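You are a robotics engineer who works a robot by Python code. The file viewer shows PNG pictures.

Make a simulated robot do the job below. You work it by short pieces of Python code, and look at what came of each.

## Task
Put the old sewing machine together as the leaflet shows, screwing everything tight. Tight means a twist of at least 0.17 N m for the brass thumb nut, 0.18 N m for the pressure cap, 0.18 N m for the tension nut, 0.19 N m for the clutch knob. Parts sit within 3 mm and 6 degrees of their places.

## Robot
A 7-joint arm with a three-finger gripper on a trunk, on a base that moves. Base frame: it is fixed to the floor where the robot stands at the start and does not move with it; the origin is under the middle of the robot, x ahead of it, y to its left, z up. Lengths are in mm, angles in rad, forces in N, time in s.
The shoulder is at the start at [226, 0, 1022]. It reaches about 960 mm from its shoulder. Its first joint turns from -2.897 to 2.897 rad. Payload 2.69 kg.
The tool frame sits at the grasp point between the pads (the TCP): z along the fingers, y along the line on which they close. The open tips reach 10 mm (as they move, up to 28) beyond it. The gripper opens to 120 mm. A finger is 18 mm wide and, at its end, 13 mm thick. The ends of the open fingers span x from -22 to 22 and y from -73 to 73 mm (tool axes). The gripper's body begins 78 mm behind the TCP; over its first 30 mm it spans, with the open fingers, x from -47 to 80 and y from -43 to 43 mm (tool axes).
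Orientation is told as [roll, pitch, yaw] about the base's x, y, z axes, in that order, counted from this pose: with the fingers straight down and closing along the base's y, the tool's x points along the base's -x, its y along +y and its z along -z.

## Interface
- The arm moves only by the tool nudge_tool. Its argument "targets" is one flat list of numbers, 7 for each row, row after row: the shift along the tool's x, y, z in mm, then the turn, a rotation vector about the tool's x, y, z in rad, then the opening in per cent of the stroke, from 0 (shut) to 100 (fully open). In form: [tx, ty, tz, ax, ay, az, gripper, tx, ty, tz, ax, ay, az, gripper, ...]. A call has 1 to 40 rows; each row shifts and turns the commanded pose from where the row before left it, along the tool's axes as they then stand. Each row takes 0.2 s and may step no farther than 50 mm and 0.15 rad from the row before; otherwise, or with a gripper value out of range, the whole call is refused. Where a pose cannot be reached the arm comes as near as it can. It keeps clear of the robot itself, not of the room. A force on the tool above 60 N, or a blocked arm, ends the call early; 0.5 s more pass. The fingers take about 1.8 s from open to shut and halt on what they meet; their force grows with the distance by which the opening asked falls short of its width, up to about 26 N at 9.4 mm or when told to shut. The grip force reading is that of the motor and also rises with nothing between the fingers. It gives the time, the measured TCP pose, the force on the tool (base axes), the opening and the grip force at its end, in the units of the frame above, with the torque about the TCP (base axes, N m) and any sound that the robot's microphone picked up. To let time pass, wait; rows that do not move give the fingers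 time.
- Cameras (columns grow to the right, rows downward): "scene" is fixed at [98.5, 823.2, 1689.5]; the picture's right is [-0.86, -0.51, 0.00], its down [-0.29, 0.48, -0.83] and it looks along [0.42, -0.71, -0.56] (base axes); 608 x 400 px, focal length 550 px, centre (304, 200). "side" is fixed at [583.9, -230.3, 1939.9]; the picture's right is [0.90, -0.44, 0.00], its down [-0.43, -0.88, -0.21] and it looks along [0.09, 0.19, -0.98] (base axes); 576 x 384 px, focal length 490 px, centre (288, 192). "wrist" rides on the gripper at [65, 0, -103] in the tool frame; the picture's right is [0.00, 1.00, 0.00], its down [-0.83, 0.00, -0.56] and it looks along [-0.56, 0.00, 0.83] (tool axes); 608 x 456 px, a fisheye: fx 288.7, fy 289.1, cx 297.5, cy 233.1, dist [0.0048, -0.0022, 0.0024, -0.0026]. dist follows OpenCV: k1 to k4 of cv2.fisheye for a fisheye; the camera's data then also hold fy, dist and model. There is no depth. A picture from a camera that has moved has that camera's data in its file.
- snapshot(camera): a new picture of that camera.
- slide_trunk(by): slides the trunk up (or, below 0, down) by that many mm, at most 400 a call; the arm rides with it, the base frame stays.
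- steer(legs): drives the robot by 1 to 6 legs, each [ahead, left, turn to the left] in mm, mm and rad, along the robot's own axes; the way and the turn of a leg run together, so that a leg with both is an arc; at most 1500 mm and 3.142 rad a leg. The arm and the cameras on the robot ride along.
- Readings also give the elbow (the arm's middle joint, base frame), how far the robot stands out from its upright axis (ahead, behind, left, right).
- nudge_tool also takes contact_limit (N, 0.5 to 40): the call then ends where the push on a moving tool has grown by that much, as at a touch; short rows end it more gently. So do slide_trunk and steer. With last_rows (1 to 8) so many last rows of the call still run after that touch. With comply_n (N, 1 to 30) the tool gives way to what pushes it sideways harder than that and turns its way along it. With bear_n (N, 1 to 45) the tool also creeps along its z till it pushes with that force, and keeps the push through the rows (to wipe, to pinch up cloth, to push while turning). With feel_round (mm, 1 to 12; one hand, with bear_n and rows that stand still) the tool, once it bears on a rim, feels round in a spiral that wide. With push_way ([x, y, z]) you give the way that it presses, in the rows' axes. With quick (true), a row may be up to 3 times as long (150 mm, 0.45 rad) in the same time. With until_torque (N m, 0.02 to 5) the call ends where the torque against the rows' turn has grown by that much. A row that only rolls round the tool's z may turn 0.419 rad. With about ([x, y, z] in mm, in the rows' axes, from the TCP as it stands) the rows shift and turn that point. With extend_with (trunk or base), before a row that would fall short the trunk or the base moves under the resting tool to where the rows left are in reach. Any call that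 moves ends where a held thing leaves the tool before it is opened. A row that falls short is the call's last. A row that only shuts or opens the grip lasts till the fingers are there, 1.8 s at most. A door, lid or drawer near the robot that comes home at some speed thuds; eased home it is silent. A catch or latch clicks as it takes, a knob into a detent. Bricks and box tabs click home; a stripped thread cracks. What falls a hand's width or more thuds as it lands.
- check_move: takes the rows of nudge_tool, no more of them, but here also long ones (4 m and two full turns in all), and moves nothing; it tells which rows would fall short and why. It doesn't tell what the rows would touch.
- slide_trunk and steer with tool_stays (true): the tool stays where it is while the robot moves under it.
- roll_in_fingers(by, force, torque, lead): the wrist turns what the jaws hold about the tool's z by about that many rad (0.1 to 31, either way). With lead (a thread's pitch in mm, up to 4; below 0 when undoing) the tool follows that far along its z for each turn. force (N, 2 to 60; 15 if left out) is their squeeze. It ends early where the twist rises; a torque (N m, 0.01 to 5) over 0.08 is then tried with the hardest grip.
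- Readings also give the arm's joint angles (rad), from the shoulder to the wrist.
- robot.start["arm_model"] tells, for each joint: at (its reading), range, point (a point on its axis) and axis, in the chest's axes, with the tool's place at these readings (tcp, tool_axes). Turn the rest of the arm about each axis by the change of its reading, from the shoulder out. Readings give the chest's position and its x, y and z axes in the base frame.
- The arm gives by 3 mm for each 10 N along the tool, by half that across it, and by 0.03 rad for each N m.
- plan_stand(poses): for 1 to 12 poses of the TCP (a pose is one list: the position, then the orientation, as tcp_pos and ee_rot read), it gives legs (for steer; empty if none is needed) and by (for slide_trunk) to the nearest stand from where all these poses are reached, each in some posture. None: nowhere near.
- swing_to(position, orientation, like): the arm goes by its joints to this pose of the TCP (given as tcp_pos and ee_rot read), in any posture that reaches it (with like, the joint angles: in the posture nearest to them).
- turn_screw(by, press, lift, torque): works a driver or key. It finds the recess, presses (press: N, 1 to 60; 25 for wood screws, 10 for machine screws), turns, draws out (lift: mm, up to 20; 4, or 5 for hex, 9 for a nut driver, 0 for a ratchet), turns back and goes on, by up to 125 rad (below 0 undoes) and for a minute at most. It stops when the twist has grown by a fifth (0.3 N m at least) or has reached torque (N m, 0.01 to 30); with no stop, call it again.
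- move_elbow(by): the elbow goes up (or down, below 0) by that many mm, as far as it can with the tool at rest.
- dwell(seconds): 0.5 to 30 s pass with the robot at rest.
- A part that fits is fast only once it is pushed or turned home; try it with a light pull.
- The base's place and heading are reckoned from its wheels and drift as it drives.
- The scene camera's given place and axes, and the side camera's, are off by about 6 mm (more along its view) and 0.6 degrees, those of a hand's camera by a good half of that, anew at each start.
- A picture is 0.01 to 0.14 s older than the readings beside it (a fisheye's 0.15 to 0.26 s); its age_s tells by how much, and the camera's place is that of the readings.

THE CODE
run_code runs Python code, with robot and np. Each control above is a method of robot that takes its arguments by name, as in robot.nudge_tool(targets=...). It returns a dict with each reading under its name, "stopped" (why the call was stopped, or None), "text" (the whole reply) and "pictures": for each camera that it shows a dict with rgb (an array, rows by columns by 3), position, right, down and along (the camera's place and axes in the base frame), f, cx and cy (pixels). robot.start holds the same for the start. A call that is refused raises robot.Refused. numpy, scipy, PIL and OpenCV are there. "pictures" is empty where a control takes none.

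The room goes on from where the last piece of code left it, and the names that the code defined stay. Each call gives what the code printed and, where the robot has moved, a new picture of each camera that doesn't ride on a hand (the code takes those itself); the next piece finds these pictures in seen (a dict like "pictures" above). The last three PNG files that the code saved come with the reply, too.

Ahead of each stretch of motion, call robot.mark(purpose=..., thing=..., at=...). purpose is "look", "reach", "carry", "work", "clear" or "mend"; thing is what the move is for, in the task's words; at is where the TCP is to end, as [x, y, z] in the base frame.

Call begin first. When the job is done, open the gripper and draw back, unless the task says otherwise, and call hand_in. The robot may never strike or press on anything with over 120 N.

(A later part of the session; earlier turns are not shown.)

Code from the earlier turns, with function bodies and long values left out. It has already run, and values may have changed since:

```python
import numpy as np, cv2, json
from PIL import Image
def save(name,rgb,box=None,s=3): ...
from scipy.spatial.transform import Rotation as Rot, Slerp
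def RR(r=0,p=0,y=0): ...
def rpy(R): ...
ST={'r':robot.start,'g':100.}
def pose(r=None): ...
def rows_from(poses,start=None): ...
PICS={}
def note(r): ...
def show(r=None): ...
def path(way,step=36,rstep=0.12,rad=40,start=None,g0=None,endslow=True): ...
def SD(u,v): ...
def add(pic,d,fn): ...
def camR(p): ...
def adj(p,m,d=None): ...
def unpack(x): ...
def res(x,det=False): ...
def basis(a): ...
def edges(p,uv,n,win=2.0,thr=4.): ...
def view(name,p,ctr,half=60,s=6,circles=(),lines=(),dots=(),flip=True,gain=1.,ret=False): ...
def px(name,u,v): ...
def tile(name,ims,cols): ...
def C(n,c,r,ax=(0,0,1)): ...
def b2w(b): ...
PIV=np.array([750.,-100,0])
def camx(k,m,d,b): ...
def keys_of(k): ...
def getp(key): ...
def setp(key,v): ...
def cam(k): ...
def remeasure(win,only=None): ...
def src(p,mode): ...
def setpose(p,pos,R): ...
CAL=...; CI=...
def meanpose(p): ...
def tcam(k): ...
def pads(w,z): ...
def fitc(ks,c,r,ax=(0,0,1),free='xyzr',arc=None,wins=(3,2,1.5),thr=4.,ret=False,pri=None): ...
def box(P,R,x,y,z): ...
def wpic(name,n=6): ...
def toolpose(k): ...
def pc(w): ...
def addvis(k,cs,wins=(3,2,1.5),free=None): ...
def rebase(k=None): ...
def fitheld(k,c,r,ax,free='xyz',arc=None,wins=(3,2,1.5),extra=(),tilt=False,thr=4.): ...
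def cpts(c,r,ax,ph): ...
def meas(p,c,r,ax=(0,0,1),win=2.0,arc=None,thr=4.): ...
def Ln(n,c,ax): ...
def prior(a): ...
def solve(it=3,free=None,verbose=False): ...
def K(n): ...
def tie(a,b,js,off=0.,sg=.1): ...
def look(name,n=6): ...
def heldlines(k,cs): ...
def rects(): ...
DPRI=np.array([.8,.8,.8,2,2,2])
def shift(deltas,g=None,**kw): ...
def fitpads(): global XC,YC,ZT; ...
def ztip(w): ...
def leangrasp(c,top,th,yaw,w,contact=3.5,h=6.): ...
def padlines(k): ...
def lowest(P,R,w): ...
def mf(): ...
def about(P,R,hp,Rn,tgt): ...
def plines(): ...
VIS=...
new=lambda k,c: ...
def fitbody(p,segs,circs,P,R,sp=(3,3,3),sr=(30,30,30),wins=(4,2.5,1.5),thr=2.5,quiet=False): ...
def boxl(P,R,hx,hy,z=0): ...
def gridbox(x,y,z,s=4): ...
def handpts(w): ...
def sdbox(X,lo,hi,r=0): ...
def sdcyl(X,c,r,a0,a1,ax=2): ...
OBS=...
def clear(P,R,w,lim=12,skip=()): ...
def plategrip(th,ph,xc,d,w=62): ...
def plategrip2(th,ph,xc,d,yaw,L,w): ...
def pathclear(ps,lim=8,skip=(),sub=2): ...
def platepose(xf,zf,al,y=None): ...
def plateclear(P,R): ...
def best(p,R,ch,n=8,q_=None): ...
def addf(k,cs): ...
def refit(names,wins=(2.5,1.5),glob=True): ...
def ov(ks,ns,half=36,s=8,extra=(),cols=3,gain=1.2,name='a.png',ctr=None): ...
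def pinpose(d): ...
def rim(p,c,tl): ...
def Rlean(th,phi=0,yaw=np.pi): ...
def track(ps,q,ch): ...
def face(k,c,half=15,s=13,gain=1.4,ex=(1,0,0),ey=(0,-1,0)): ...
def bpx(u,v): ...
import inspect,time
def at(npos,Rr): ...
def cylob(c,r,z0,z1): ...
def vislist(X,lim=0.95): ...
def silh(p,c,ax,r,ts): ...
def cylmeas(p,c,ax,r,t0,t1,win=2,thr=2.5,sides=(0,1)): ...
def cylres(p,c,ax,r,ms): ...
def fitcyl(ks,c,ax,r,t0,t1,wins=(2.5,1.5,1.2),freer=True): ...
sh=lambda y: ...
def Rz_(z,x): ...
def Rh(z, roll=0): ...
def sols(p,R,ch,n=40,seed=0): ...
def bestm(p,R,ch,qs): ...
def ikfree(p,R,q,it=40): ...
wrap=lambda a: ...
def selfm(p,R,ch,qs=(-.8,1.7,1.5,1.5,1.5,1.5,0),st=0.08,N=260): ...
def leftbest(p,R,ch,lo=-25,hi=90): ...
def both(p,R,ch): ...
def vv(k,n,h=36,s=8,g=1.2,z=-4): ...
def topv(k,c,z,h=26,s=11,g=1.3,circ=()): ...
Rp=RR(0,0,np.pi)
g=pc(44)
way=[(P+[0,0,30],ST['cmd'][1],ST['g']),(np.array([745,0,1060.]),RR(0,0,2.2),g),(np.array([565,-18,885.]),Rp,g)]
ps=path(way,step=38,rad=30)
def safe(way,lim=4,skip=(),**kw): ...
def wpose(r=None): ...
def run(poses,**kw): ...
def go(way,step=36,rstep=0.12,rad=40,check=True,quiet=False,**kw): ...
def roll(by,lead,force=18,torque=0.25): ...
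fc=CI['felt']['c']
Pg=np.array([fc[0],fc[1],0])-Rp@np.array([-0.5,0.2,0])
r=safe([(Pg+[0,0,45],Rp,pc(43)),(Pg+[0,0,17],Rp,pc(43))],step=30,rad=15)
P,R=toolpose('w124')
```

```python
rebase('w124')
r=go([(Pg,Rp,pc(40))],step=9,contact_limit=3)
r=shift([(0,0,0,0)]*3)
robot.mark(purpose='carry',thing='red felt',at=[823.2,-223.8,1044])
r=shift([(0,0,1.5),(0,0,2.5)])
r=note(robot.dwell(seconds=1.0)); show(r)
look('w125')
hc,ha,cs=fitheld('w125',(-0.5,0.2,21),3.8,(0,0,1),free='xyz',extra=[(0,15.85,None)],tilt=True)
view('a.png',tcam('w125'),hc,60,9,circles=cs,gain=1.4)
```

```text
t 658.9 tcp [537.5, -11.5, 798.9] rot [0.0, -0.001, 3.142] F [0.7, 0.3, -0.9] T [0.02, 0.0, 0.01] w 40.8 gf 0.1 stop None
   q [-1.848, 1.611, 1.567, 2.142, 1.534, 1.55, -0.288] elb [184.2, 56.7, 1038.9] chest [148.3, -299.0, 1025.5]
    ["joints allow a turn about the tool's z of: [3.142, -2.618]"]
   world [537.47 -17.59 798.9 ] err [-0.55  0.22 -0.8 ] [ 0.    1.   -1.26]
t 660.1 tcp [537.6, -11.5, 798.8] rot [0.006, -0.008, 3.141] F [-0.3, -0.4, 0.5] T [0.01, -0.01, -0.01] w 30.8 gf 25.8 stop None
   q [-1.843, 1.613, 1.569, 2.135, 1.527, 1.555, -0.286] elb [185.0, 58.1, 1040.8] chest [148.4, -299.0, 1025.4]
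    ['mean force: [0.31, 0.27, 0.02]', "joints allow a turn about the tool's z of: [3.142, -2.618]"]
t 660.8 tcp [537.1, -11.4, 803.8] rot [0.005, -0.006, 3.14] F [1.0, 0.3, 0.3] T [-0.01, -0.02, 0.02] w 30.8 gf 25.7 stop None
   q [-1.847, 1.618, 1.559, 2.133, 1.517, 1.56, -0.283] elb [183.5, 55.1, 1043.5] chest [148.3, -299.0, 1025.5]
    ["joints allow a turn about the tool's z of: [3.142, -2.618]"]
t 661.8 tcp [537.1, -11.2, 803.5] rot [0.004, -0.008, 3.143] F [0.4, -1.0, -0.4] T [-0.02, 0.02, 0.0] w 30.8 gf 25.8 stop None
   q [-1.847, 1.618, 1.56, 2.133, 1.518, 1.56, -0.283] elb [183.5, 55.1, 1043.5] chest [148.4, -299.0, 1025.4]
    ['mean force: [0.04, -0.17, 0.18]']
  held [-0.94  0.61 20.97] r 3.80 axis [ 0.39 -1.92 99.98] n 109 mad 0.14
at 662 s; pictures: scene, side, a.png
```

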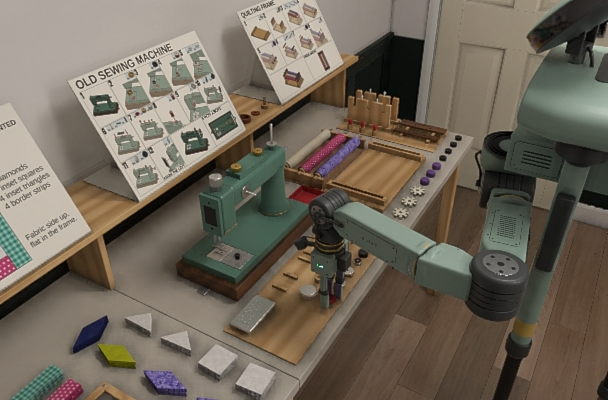

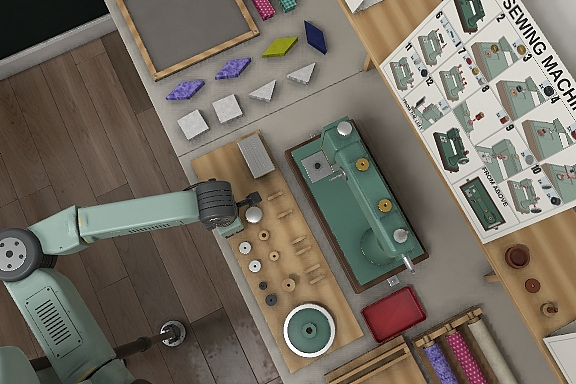

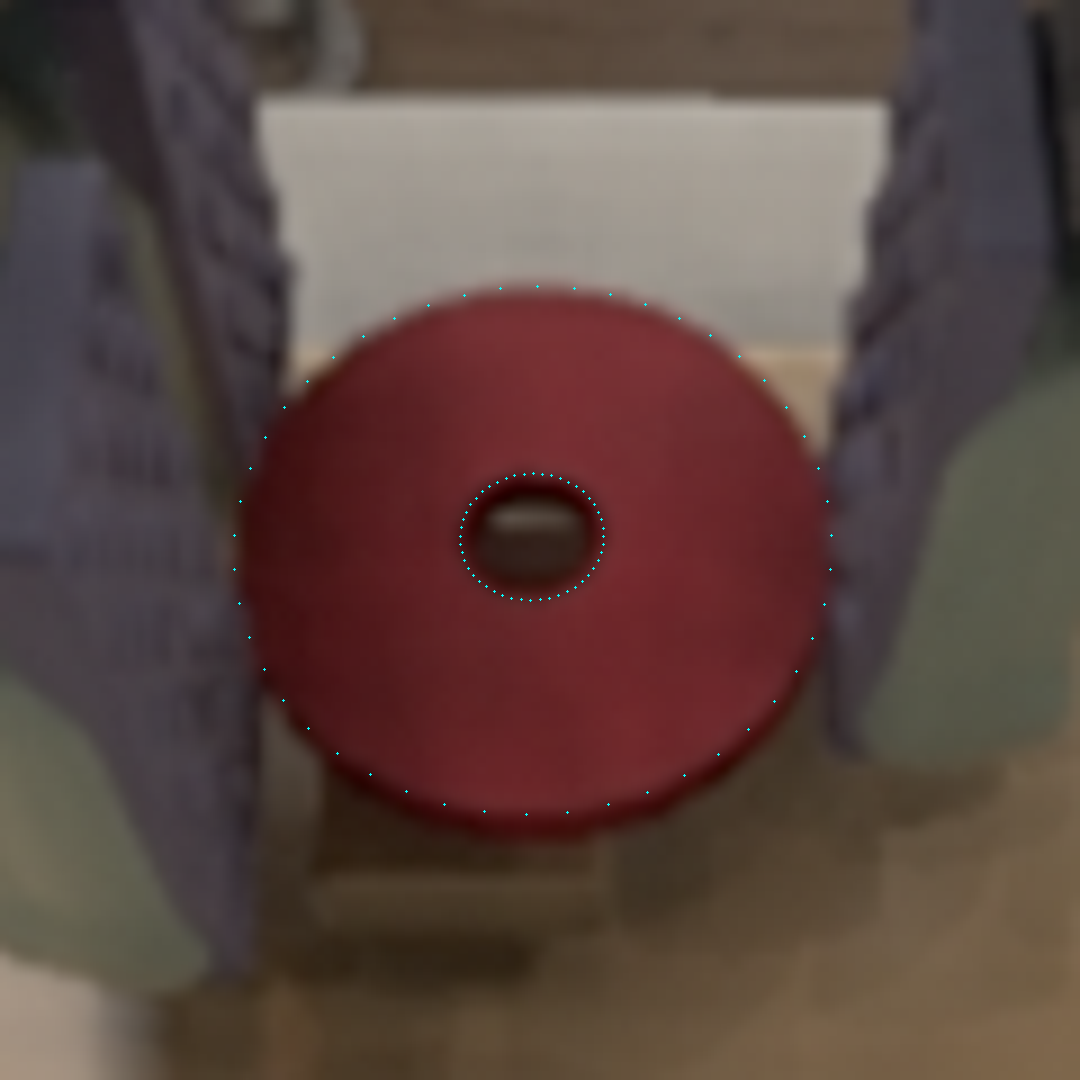

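```python
addvis('w125',['disc2','clutch_o','sstand']); rebase('w125')
OBS.pop('felt',None)
PT_=np.array([823.12,-223.75,1076.85])
hb=hc+[0,0,3]
Ph=PT_+[0,0,6]-Rp@hb
way=[(np.array([560,-40,880.]),Rp,0),(np.array([745,-205,1112.]),Rp,0),(Ph+[-14,0,6],Rp,0),(Ph,Rp,0)]
r=safe(way,lim=3,step=36,rad=40)
look('w126'); print(mf())
addvis('w126',['pin2','nut1','disc1','disc2','hub_o','hub_h','clutch_o'])
P,R=toolpose('w126'); print(P,rpy(R))
save('a.png',PICS['w126']['rgb'][::-1,::-1],s=2.5)
```

```text
w125 d [ 0.78 -0.35  0.36  3.16 -1.68  0.16] [('disc2', 59, 0.09), ('clutch_o', 90, 0.34), ('sstand', 71, 0.16)]
t 665.9 tcp [824.6, -218.8, 1108.6] rot [-0.002, -0.001, 3.142] F [-0.3, -0.6, 0.5] T [0.02, 0.01, 0.01] w 30.8 gf 26.2 stop None
   q [-0.721, 2.082, 1.443, 1.023, 1.176, 1.929, -0.405] elb [502.9, -116.8, 1204.8] chest [147.8, -298.8, 1023.9]
    ["joints allow a turn about the tool's z of: [3.316, -2.618]"]
   world [ 824.22 -225.36 1108.6 ] err [ 0.16 -2.23  1.78] [ 2.    1.   -1.26]
[-0.03  0.17  0.31]
w126 d [ 0.57  0.48  0.69  0.96 -0.94 -1.54] [('pin2', 47, 0.15), ('nut1', 40, 0.11), ('disc1', 6, 0.59), ('disc2', 8, 0.42), ('hub_o', 12, 0.36), ('hub_h', 6, 0.62), ('clutch_o', 26, 0.39)]
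[ 824.11 -223.69 1107.45] [-0.    0.    3.14]
at 666 s; pictures: scene, side, a.png
```

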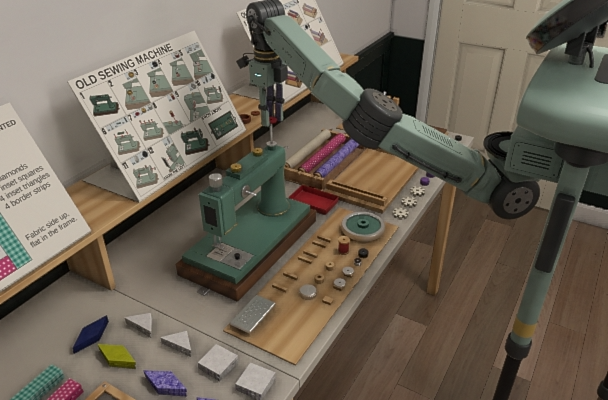

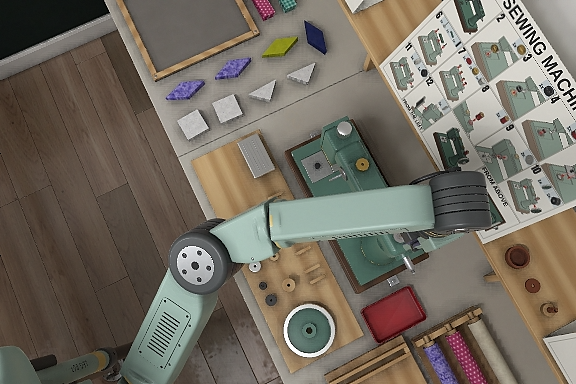

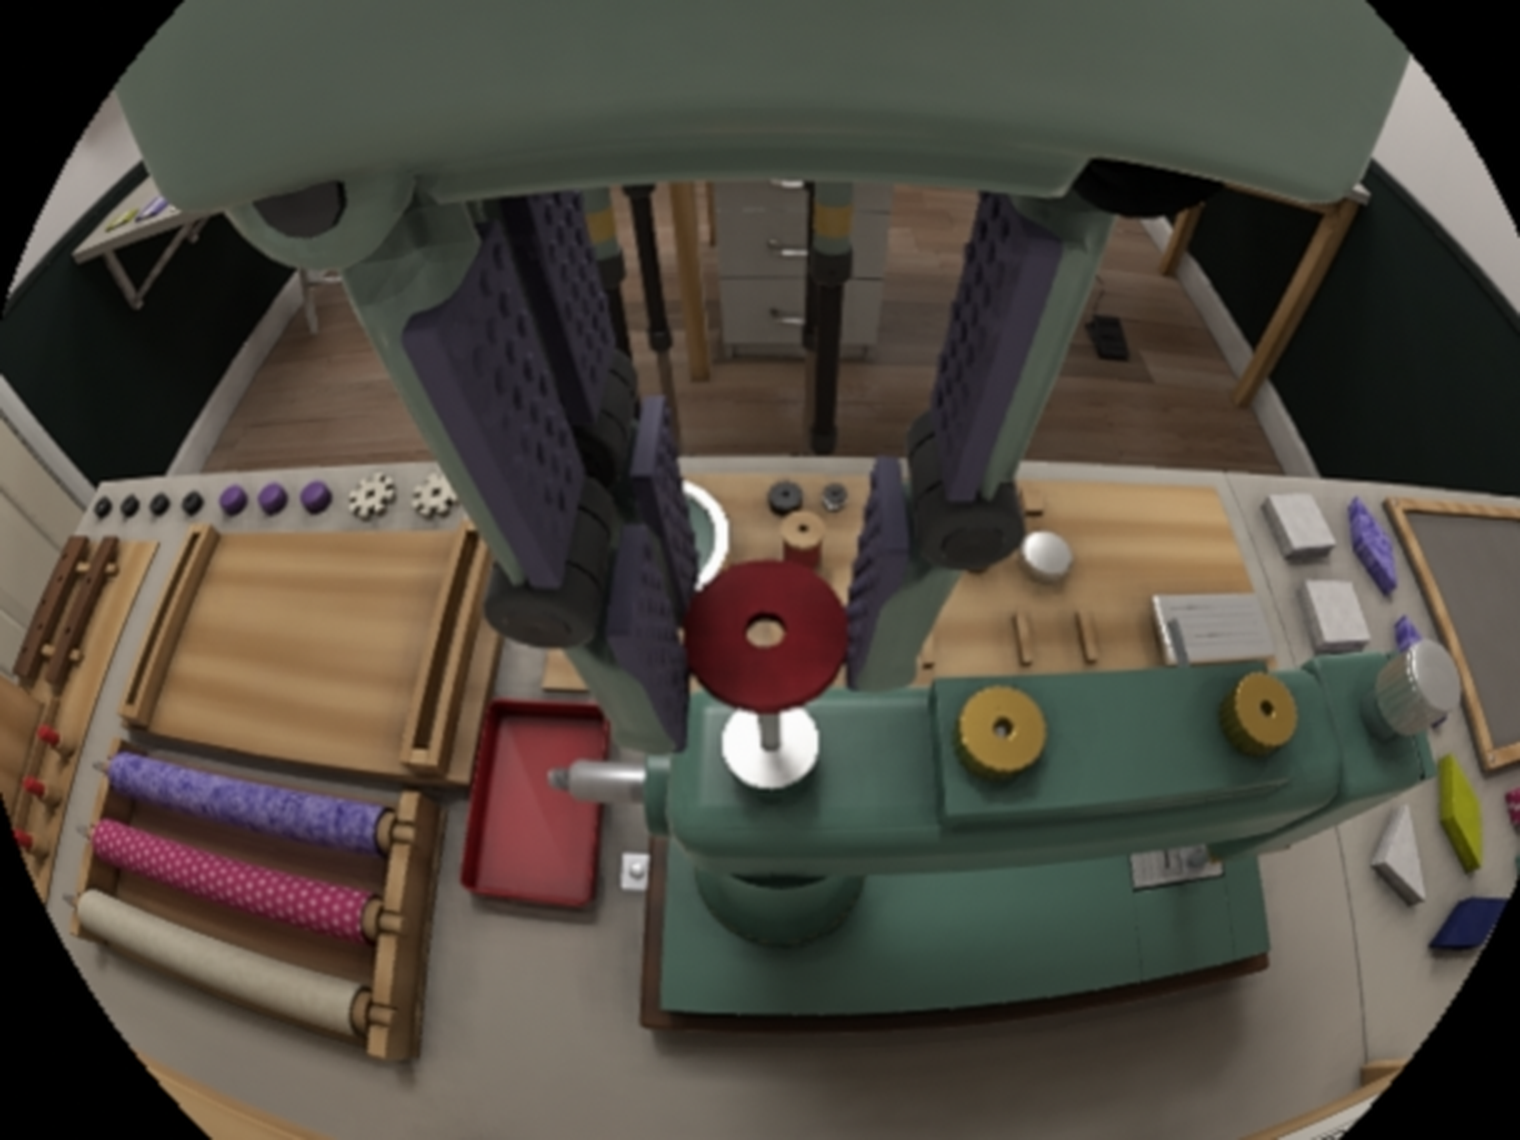

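```python
def setvis(k,cs,**kw):
    VIS[:]=[v for v in VIS if v[0]!=k]; CAL['d'][k]=np.zeros(6); addvis(k,cs,**kw); P,R=toolpose(k); print('  tool',P,'rot err',Rot.from_matrix(R@ST['cmd'][1].T).as_rotvec()*1000); return P,R
C('nut2',(823.12,-160.92,1028.87),12.29)
P,R=setvis('w126',[('pin2',(0,115)),'nut1','nut2','clutch_o',('spool_o',(180,100)),'tspr'])
h2,ha,cs=fitheld('w126',hc,3.8,(0,0,1),free='xy',extra=[(0,15.85,(180,130))])
hb=h2+[0,0,3]; print('felt bottom',P+R@hb,'pin tip',PT_)
tile('a.png',[view('x',cam('w126'),CI[n]['c'],36,8,circles=[(CI[n]['c'],CI[n]['r'])],ret=True) for n in ['pin2','nut1','nut2','clutch_o','spool_o']]+[view('x',tcam('w126'),h2,36,8,circles=cs,ret=True,gain=1.3)],3)
fitcyl(['w111','w112','w92','w91','w93','w63'],PT_,(0,0,1),3,-25,-4)
fitcyl(['w111','w112','w92','w91','w93','w63'],PT_,(0,0,1),3,-48,-30)
```

```text
w126 d [ 0.6   0.98  1.25 -1.46 -2.09  0.55] [('pin2', 35, 0.11), ('nut1', 40, 0.1), ('nut2', 51, 0.17), ('clutch_o', 26, 0.08), ('spool_o', 13, 0.15), ('tspr', 12, 0.13)]
  tool [ 824.26 -223.56 1107.94] rot err [ 0.08 -3.25 -0.79]
  held [-0.89  0.52 20.97] r 3.80 axis [  0.   0. 100.] n 82 mad 0.24
felt bottom [ 823.45 -224.08 1083.97] pin tip [ 823.12 -223.75 1076.85]
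cyl [ 823.18 -224.06 1076.85] r 2.95 [('w111', [-0.12, -0.06]), ('w112', [-0.29, -0.19]), ('w92', [0.32, 0.22]), ('w91', [0.06, 0.14]), ('w93', [-0.01, -0.03]), ('w63', [-0.35, -0.28])]
cyl [ 823.29 -223.88 1076.85] r 2.84 [('w111', [0.06, -0.28]), ('w112', [-0.13, -0.13]), ('w92', [0.17, 0.14]), ('w91', [-0.07, 0.11]), ('w93', [-0.01, 0.12]), ('w63', [-0.13, -0.69])]
at 666 s; pictures: a.png
```

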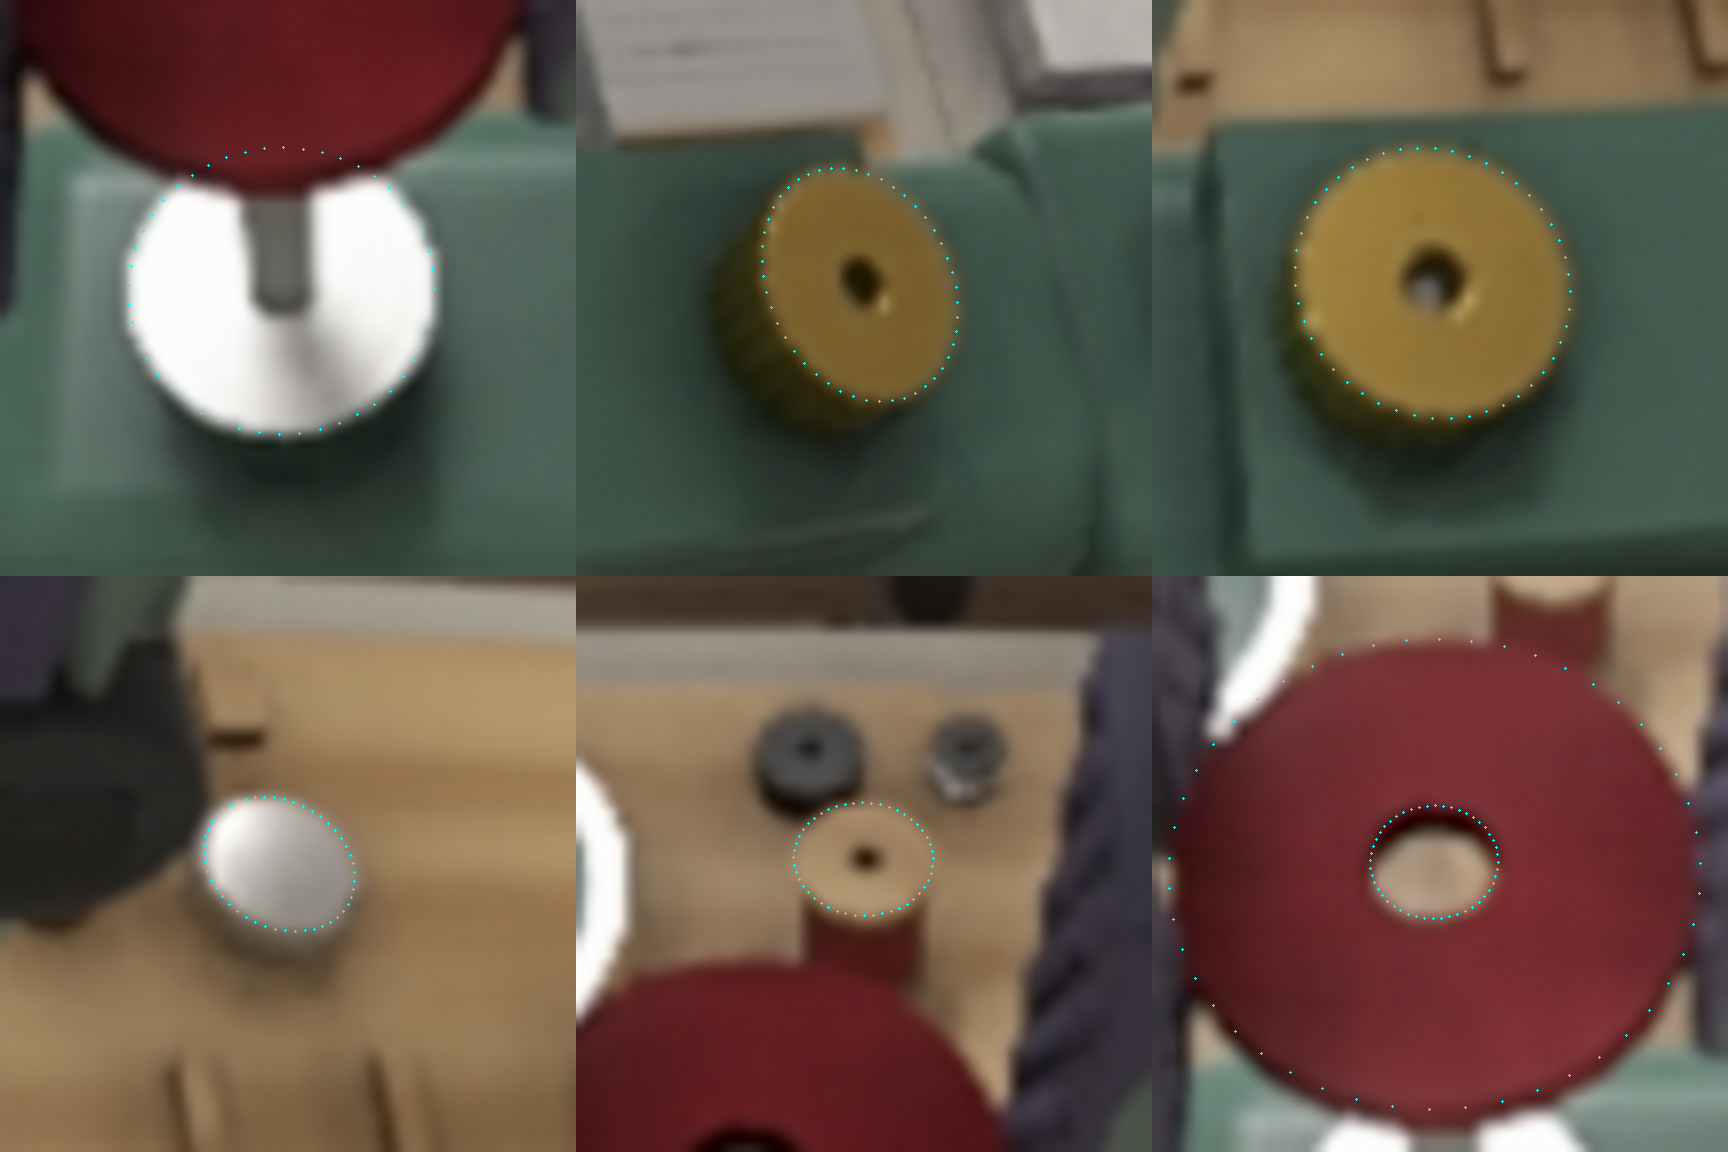

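```python
PT_=np.array([823.18,-223.9,1076.85])
rebase('w126'); d=PT_-(P+R@hb)
r=shift([(d[0],d[1],-3.5),(0,0,-2.5),(0,0,-2),(0,0,-2),(0,0,-4)]+[(0,0,-8)]*5+[(0,0,-5),(0,0,-3),(0,0,-1.5),(0,0,-1.2),(0,0,-1.2)],contact_limit=3)
look('w127'); print(mf())
P,R=setvis('w127',['nut1','nut2','clutch_o','tspr'])
h2,ha,cs=fitheld('w127',hc,3.8,(0,0,1),free='xyz',extra=[(0,15.85,None)],tilt=True)
print('felt bottom',P+R@(h2+[0,0,3]))
save('a.png',PICS['w127']['rgb'][::-1,::-1],s=2.5)
```

```text
t 670.0 tcp [825.9, -218.2, 1048.5] rot [0.0, 0.001, 3.142] F [-0.6, -0.2, 0.2] T [-0.03, 0.01, 0.01] w 30.8 gf 26.0 stop stopped in row 13: the force on the tool changed by as much as was asked; the commanded pose now lies on the row's line, as far along as the tool got
   q [-0.787, 2.007, 1.459, 1.185, 1.197, 1.826, -0.466] elb [502.4, -91.2, 1178.9] chest [147.7, -298.8, 1023.9]
    ["joints allow a turn about the tool's z of: [3.491, -2.618]", "stopped in row 13: the force on the tool changed by as much as was asked; the commanded pose now lies on the row's line, as far along as the tool got"]
[-0.14  0.07  0.17]
w127 d [-0.18  0.51  0.56  0.03 -0.09  0.74] [('nut1', 43, 0.13), ('nut2', 65, 0.16), ('clutch_o', 28, 0.09), ('tspr', 13, 0.18)]
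  tool [ 824.99 -223.56 1048.82] rot err [-0.12 -0.41  0.46]
  held [-1.14  0.59 21.25] r 3.80 axis [  0.21  -0.7  100.  ] n 101 mad 0.14
felt bottom [ 823.89 -224.15 1024.56]
at 671 s; pictures: scene, side, a.png
```

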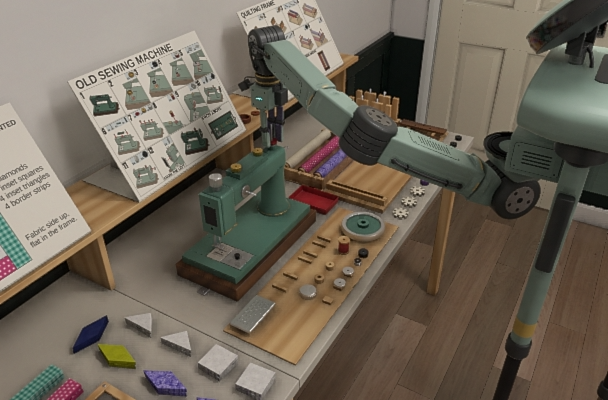

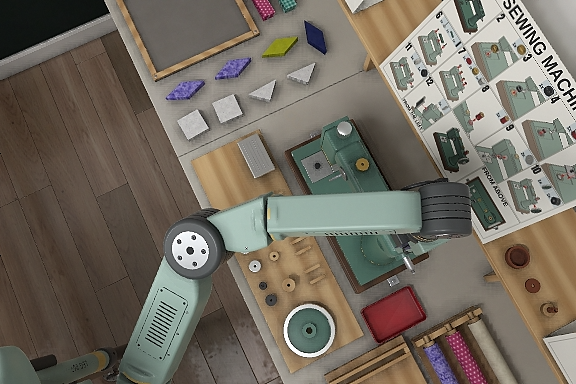

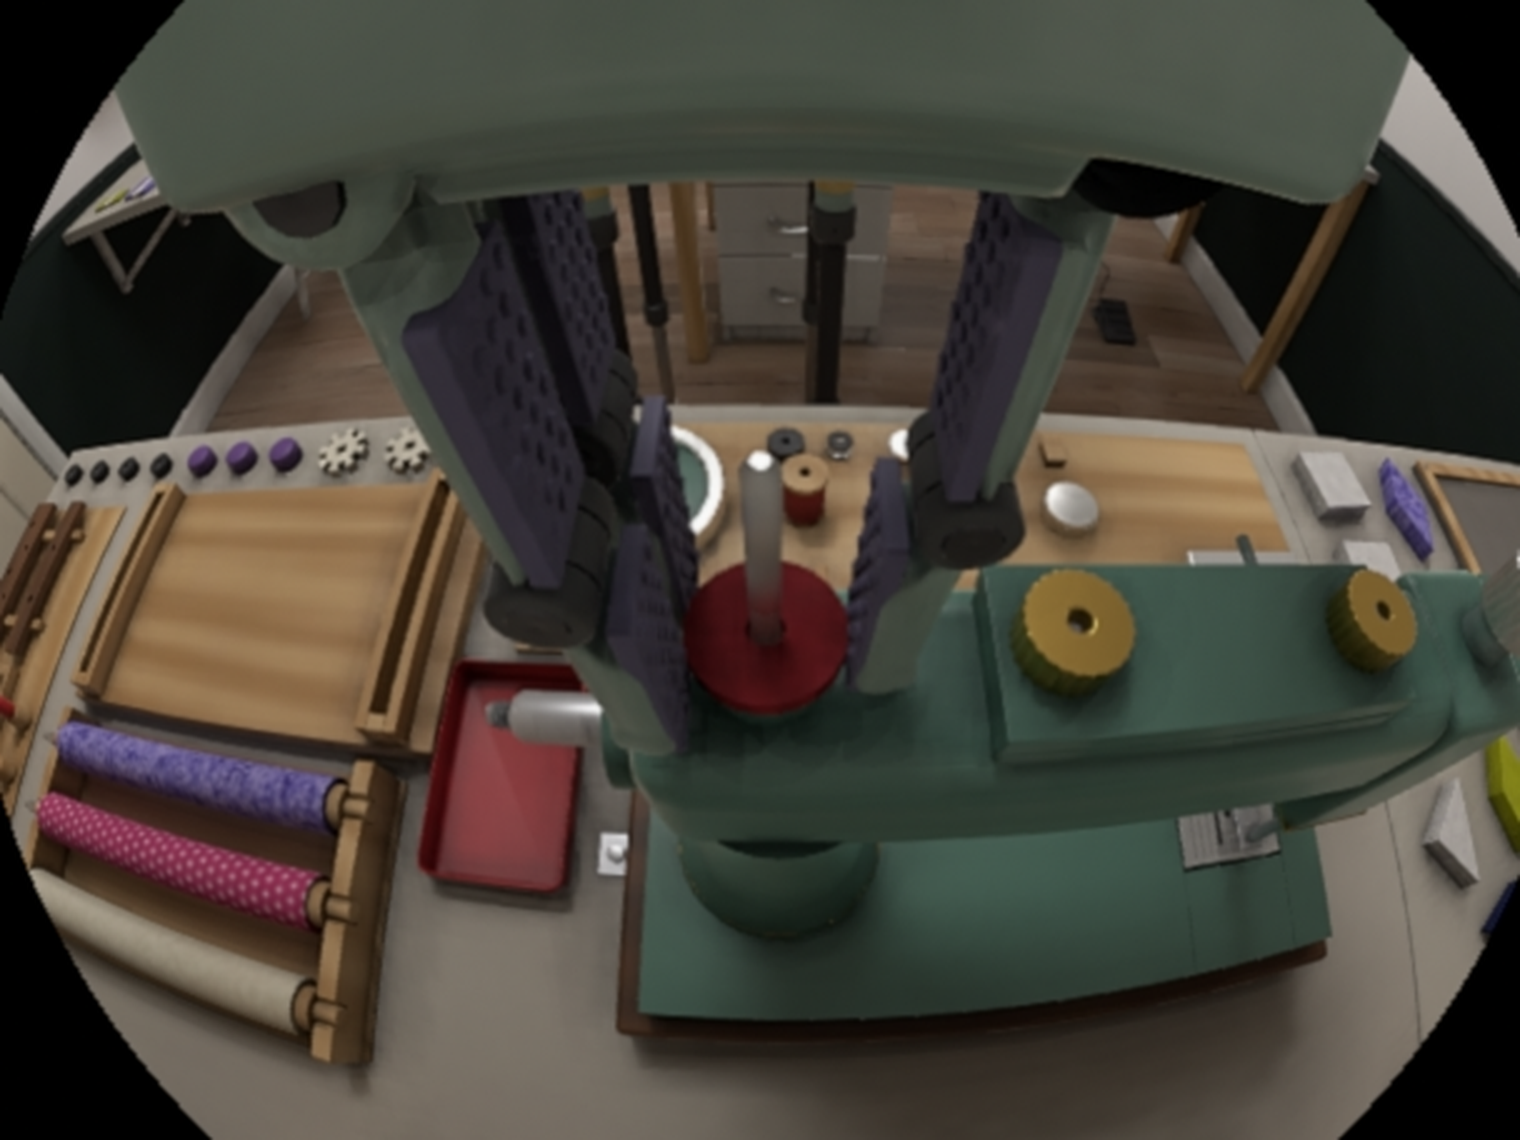

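```python
rebase('w127')
r=shift([(-0.7,0.2,-1.2),(0,0,-1.2),(0,0,-1.0),(0,0,-1.0),(0,0,-1.0),(0,0,-1.0),(0,0,-1.0)],contact_limit=3)
look('w128'); print(mf())
P,R=setvis('w128',['nut1','nut2','clutch_o','tspr'])
h2,ha,cs=fitheld('w128',hc,3.8,(0,0,1),free='xyz',extra=[(0,15.85,None)],tilt=True)
print('felt bottom',P+R@(h2+[0,0,3]))
```

```text
t 672.5 tcp [823.6, -216.7, 1045.4] rot [0.001, 0.001, -3.142] F [0.5, -0.2, -0.4] T [0.0, 0.01, 0.05] w 30.8 gf 26.1 stop stopped in row 7: the force on the tool changed by as much as was asked; the commanded pose now lies on the row's line, as far along as the tool got
   q [-0.796, 2.004, 1.461, 1.197, 1.199, 1.819, -0.471] elb [503.8, -89.2, 1178.0] chest [147.6, -298.8, 1023.9]
    ["joints allow a turn about the tool's z of: [3.491, -2.618]", "stopped in row 7: the force on the tool changed by as much as was asked; the commanded pose now lies on the row's line, as far along as the tool got"]
[-0.27 -0.09  0.03]
w128 d [ 1.21  0.22 -0.53 -0.69  0.48 -0.31] [('nut1', 44, 0.14), ('nut2', 66, 0.19), ('clutch_o', 28, 0.09), ('tspr', 13, 0.14)]
  tool [ 823.99 -222.68 1044.93] rot err [ 0.66 -0.98  1.13]
  held [-1.12  0.58 21.27] r 3.80 axis [  0.19  -0.74 100.  ] n 104 mad 0.15
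felt bottom [ 822.92 -223.27 1020.66]
at 673 s; pictures: scene, side
```

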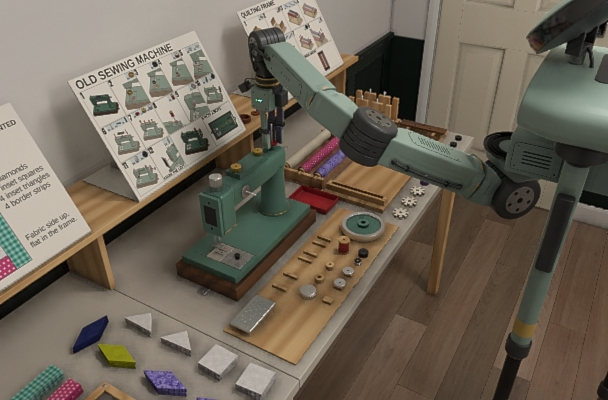

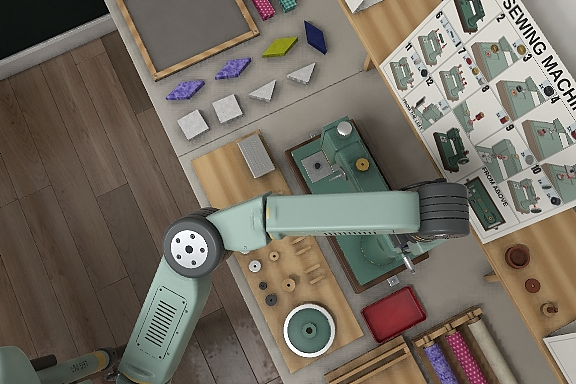

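```python
rebase('w128'); P,R=ST['cmd']
OBS['felt2']=cylob((823.1,-223.5),16,1020,1023.5)
g=pc(42)
robot.mark(purpose='clear',thing='red felt',at=(P+[-60,0,15]).tolist())
r=shift([(0,0,0,g)])
look('w129')
sc=CI['spool_o']['c']
Pg=np.array([sc[0],sc[1],0])-Rp@np.array([-0.7,0.4,0]); Pg[2]=796.2
robot.mark(purpose='reach',thing='spool',at=Pg.tolist())
way=[(P+[0,-0.7,10],Rp,g),(np.array([715,-222,1045.]),Rp,g),(Pg+[8,0,100],Rp,g),(Pg+[0,0,48],Rp,g)]
r=safe(way,lim=3,step=38,rad=25)
look('w130'); P,R=setvis('w130',['spool_o','spool_h','disc2','tspr','hub_o','hub_h'])
tile('a.png',[np.array(Image.fromarray(np.uint8(PICS[k]['rgb'][::-1,::-1])).resize((912,684),Image.LANCZOS)) for k in ('w129','w130')],2)
```

```text
t 673.5 tcp [823.6, -216.7, 1045.4] rot [-0.001, 0.003, 3.143] F [-0.2, -0.5, -0.2] T [0.02, -0.01, -0.01] w 41.9 gf 0.0 stop None
   q [-0.796, 2.004, 1.461, 1.199, 1.199, 1.819, -0.471] elb [503.8, -89.2, 1178.0] chest [147.7, -298.8, 1023.9]
    ['mean force: [-0.4, -0.14, 0.28]', "joints allow a turn about the tool's z of: [3.491, -2.618]"]
t 676.6 tcp [595.5, -201.0, 844.6] rot [-0.001, 0.003, 3.143] F [0.0, 0.3, 0.3] T [0.02, -0.04, 0.0] w 41.9 gf 0.1 stop None
   q [-1.431, 1.803, 1.51, 2.278, 1.354, 1.466, -0.84] elb [332.9, 41.5, 1108.9] chest [147.7, -298.8, 1024.0]
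    ["joints allow a turn about the tool's z of: [3.84, -1.92]"]
   world [ 595.15 -207.18  844.6 ] err [-2.19 -0.2   0.4 ] [ 1.   -3.   -0.25]
w130 d [ 1.1   0.13 -0.21 -0.01 -2.14 -0.65] [('spool_o', 78, 0.17), ('spool_h', 19, 0.21), ('disc2', 26, 0.08), ('tspr', 34, 0.39), ('hub_o', 62, 0.1), ('hub_h', 27, 0.08)]
  tool [ 596.67 -206.14  844.47] rot err [ 0.85 -4.93 -1.48]
at 677 s; pictures: scene, side, a.png
```

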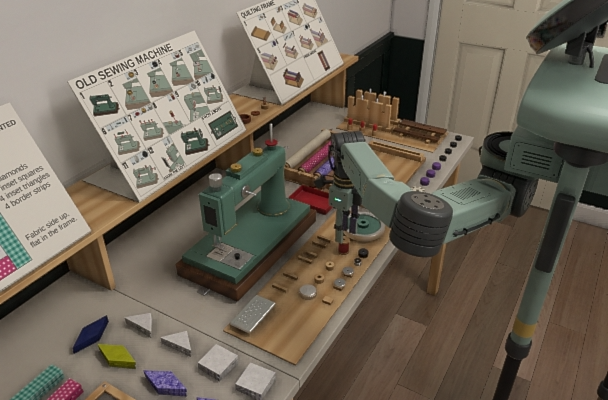

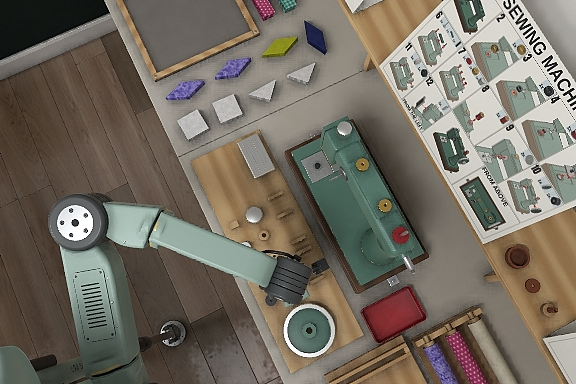

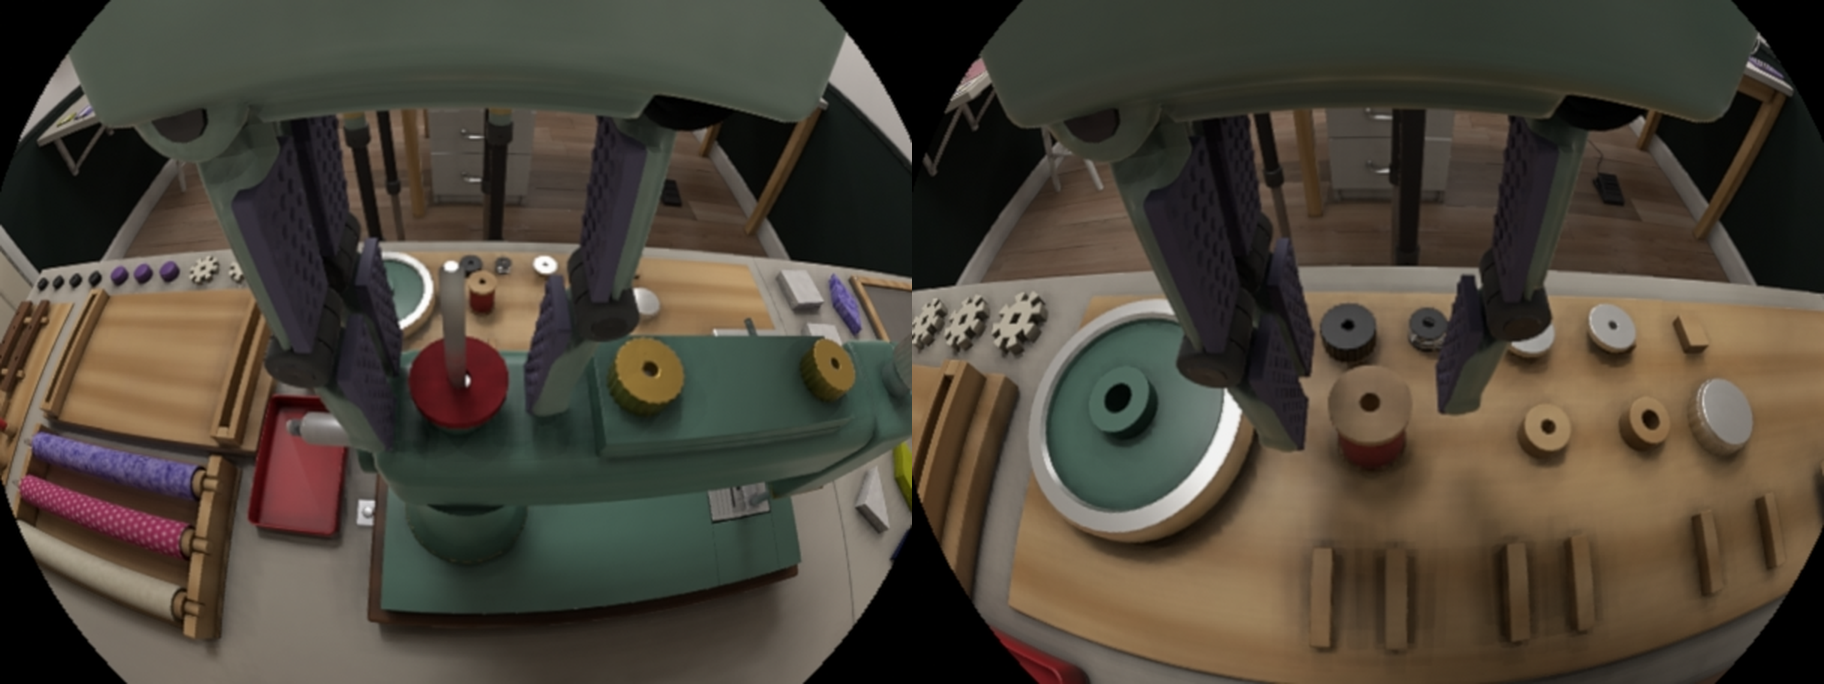

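```python
P,R=setvis('w130',['spool_o','spool_h','disc1','clutch_o','hub_o','hub_h','sstand'])
rebase('w130')
r=go([(Pg+[0,0,36],Rp,g),(Pg+[0,0,0.4],Rp,pc(40))],step=14,rad=6,contact_limit=3)
r=shift([(0,0,0,0)]*3)
robot.mark(purpose='carry',thing='spool',at=[823.9,-223.4,1053])
r=shift([(0,0,1.5),(0,0,2.5)])
r=note(robot.dwell(seconds=1.0)); show(r)
look('w131')
hc,ha,cs=fitheld('w131',(-0.7,0.4,-9.7),3.68,(0,0,1),free='xyz',extra=[(0,14.98,None)],tilt=True)
view('a.png',tcam('w131'),hc+[0,0,12],70,8,circles=cs+[(hc+[0,0,39.8],15,(0,0,1))],gain=1.4)
```

```text
w130 d [ 1.16  0.08 -0.2   0.09 -1.92 -0.93] [('spool_o', 78, 0.18), ('spool_h', 19, 0.21), ('disc1', 44, 0.13), ('clutch_o', 58, 0.14), ('hub_o', 62, 0.09), ('hub_h', 27, 0.08), ('sstand', 42, 0.15)]
  tool [ 596.71 -206.16  844.49] rot err [ 0.95 -4.71 -1.77]
t 679.5 tcp [597.9, -202.4, 797.1] rot [-0.001, -0.007, -3.137] F [0.2, -1.0, -0.1] T [0.01, 0.01, 0.01] w 40.2 gf 0.1 stop None
   q [-1.403, 1.747, 1.625, 2.283, 1.466, 1.419, -0.867] elb [342.1, 43.6, 1085.0] chest [148.7, -298.8, 1022.7]
    ["joints allow a turn about the tool's z of: [3.84, -2.094]"]
   world [ 597.55 -208.59  797.1 ] err [ 0.21 -1.6   0.5 ] [0.99 7.   2.93]
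t 680.6 tcp [597.9, -202.4, 797.0] rot [-0.001, -0.007, -3.137] F [0.8, 0.1, 1.1] T [0.01, 0.01, -0.03] w 29.2 gf 25.8 stop None
   q [-1.403, 1.747, 1.625, 2.283, 1.466, 1.419, -0.867] elb [339.1, 42.9, 1084.1] chest [148.8, -298.8, 1022.7]
    ['mean force: [0.02, -0.16, 0.1]', "joints allow a turn about the tool's z of: [3.84, -2.094]"]
t 681.3 tcp [596.7, -202.3, 800.4] rot [0.002, -0.005, -3.136] F [0.2, 0.2, -0.1] T [0.02, 0.01, 0.0] w 29.2 gf 25.8 stop None
   q [-1.405, 1.752, 1.616, 2.286, 1.457, 1.422, -0.869] elb [342.6, 45.3, 1086.8] chest [148.7, -298.8, 1022.7]
    ["joints allow a turn about the tool's z of: [3.84, -2.094]"]
t 682.3 tcp [596.8, -202.3, 800.1] rot [0.001, -0.008, -3.136] F [-0.1, -0.4, 0.2] T [0.0, -0.01, 0.0] w 29.2 gf 25.9 stop None
   q [-1.405, 1.751, 1.616, 2.285, 1.457, 1.422, -0.869] elb [339.6, 45.4, 1081.7] chest [148.8, -298.8, 1022.7]
    ['mean force: [-0.26, 0.05, -0.37]']
  held [-1.42  0.35 -9.61] r 3.68 axis [ 1.38  0.67 99.99] n 111 mad 0.15
at 683 s; pictures: scene, side, a.png
```

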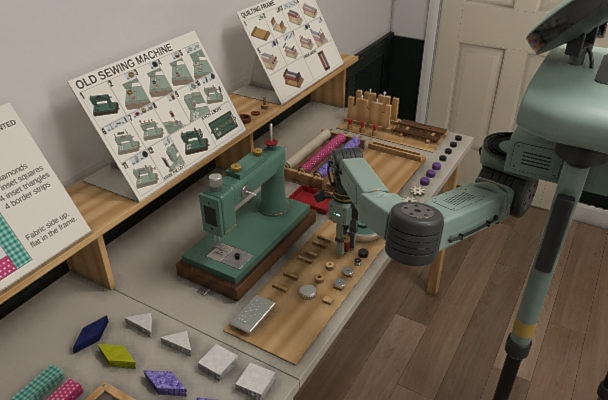

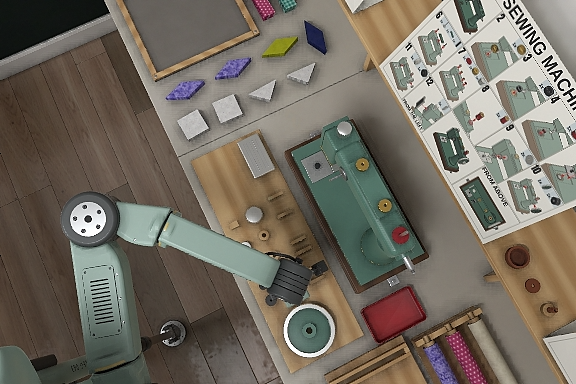

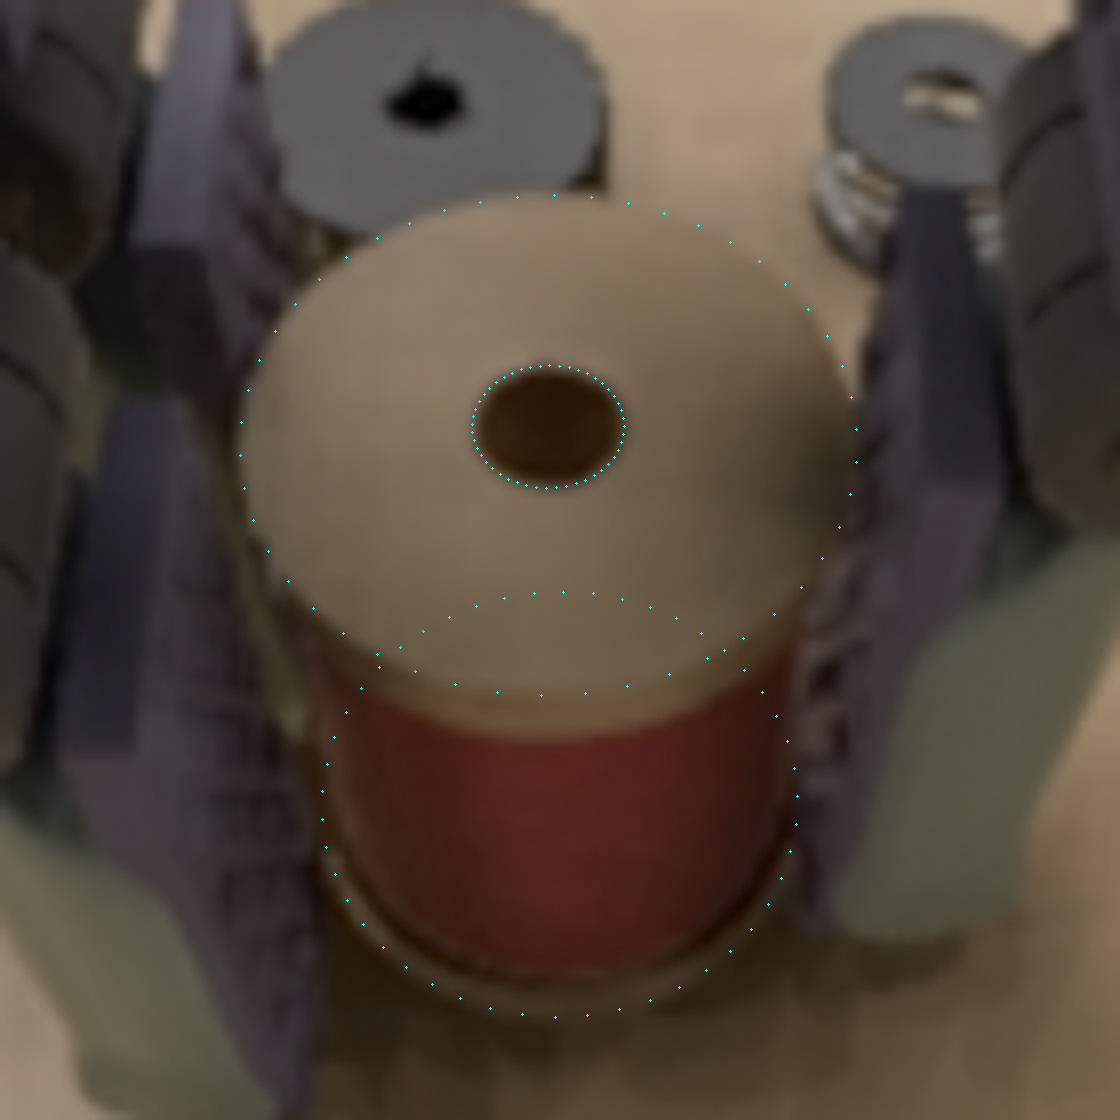

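```python
hb,_,_=fitheld('w131',hc+[0,0,39.85],14.98,(0,0,1),free='xy',arc=(0,70))
P,R=setvis('w131',['disc1','hub_o','hub_h','sstand']); rebase('w131')
OBS.pop('spool',None)
Ph=PT_+[0,0,6]-Rp@hb
way=[(np.array([612,-208,880.]),Rp,0),(np.array([750,-220,1117.]),Rp,0),(Ph+[-16,0,5],Rp,0),(Ph,Rp,0)]
r=safe(way,lim=3,step=36,rad=35)
look('w132'); print(mf())
P,R=setvis('w132',['nut1','nut2','clutch_o'])
save('a.png',PICS['w132']['rgb'][::-1,::-1],s=2.5)
```

```text
held [-1.34  0.7  30.24] r 14.98 axis [  0.   0. 100.] n 30 mad 0.22
w131 d [ 0.72 -0.04  0.04  0.27 -1.7   0.15] [('disc1', 48, 0.2), ('hub_o', 70, 0.11), ('hub_h', 31, 0.12), ('sstand', 47, 0.31)]
  tool [ 597.21 -208.13  799.97] rot err [-0.95  5.6   4.22]
t 686.0 tcp [826.6, -217.4, 1112.6] rot [-0.003, 0.002, -3.136] F [-0.5, -0.5, -1.0] T [-0.01, -0.01, -0.02] w 29.2 gf 25.4 stop None
   q [-0.712, 2.094, 1.456, 1.0, 1.171, 1.932, -0.394] elb [502.9, -122.2, 1206.1] chest [148.8, -298.8, 1022.7]
    ["joints allow a turn about the tool's z of: [3.316, -2.618]"]
   world [ 826.23 -223.97 1112.6 ] err [ 1.7  -0.77 -0.49] [ 3.   -1.99  3.93]
[-0.13 -0.04 -0.84]
w132 d [-0.58  0.9   0.4  -1.18 -1.36  1.02] [('nut1', 40, 0.13), ('nut2', 50, 0.16), ('clutch_o', 26, 0.11)]
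  tool [ 824.63 -222.35 1112.98] rot err [ 1.8  -4.2   4.69]
at 687 s; pictures: scene, side, a.png
```

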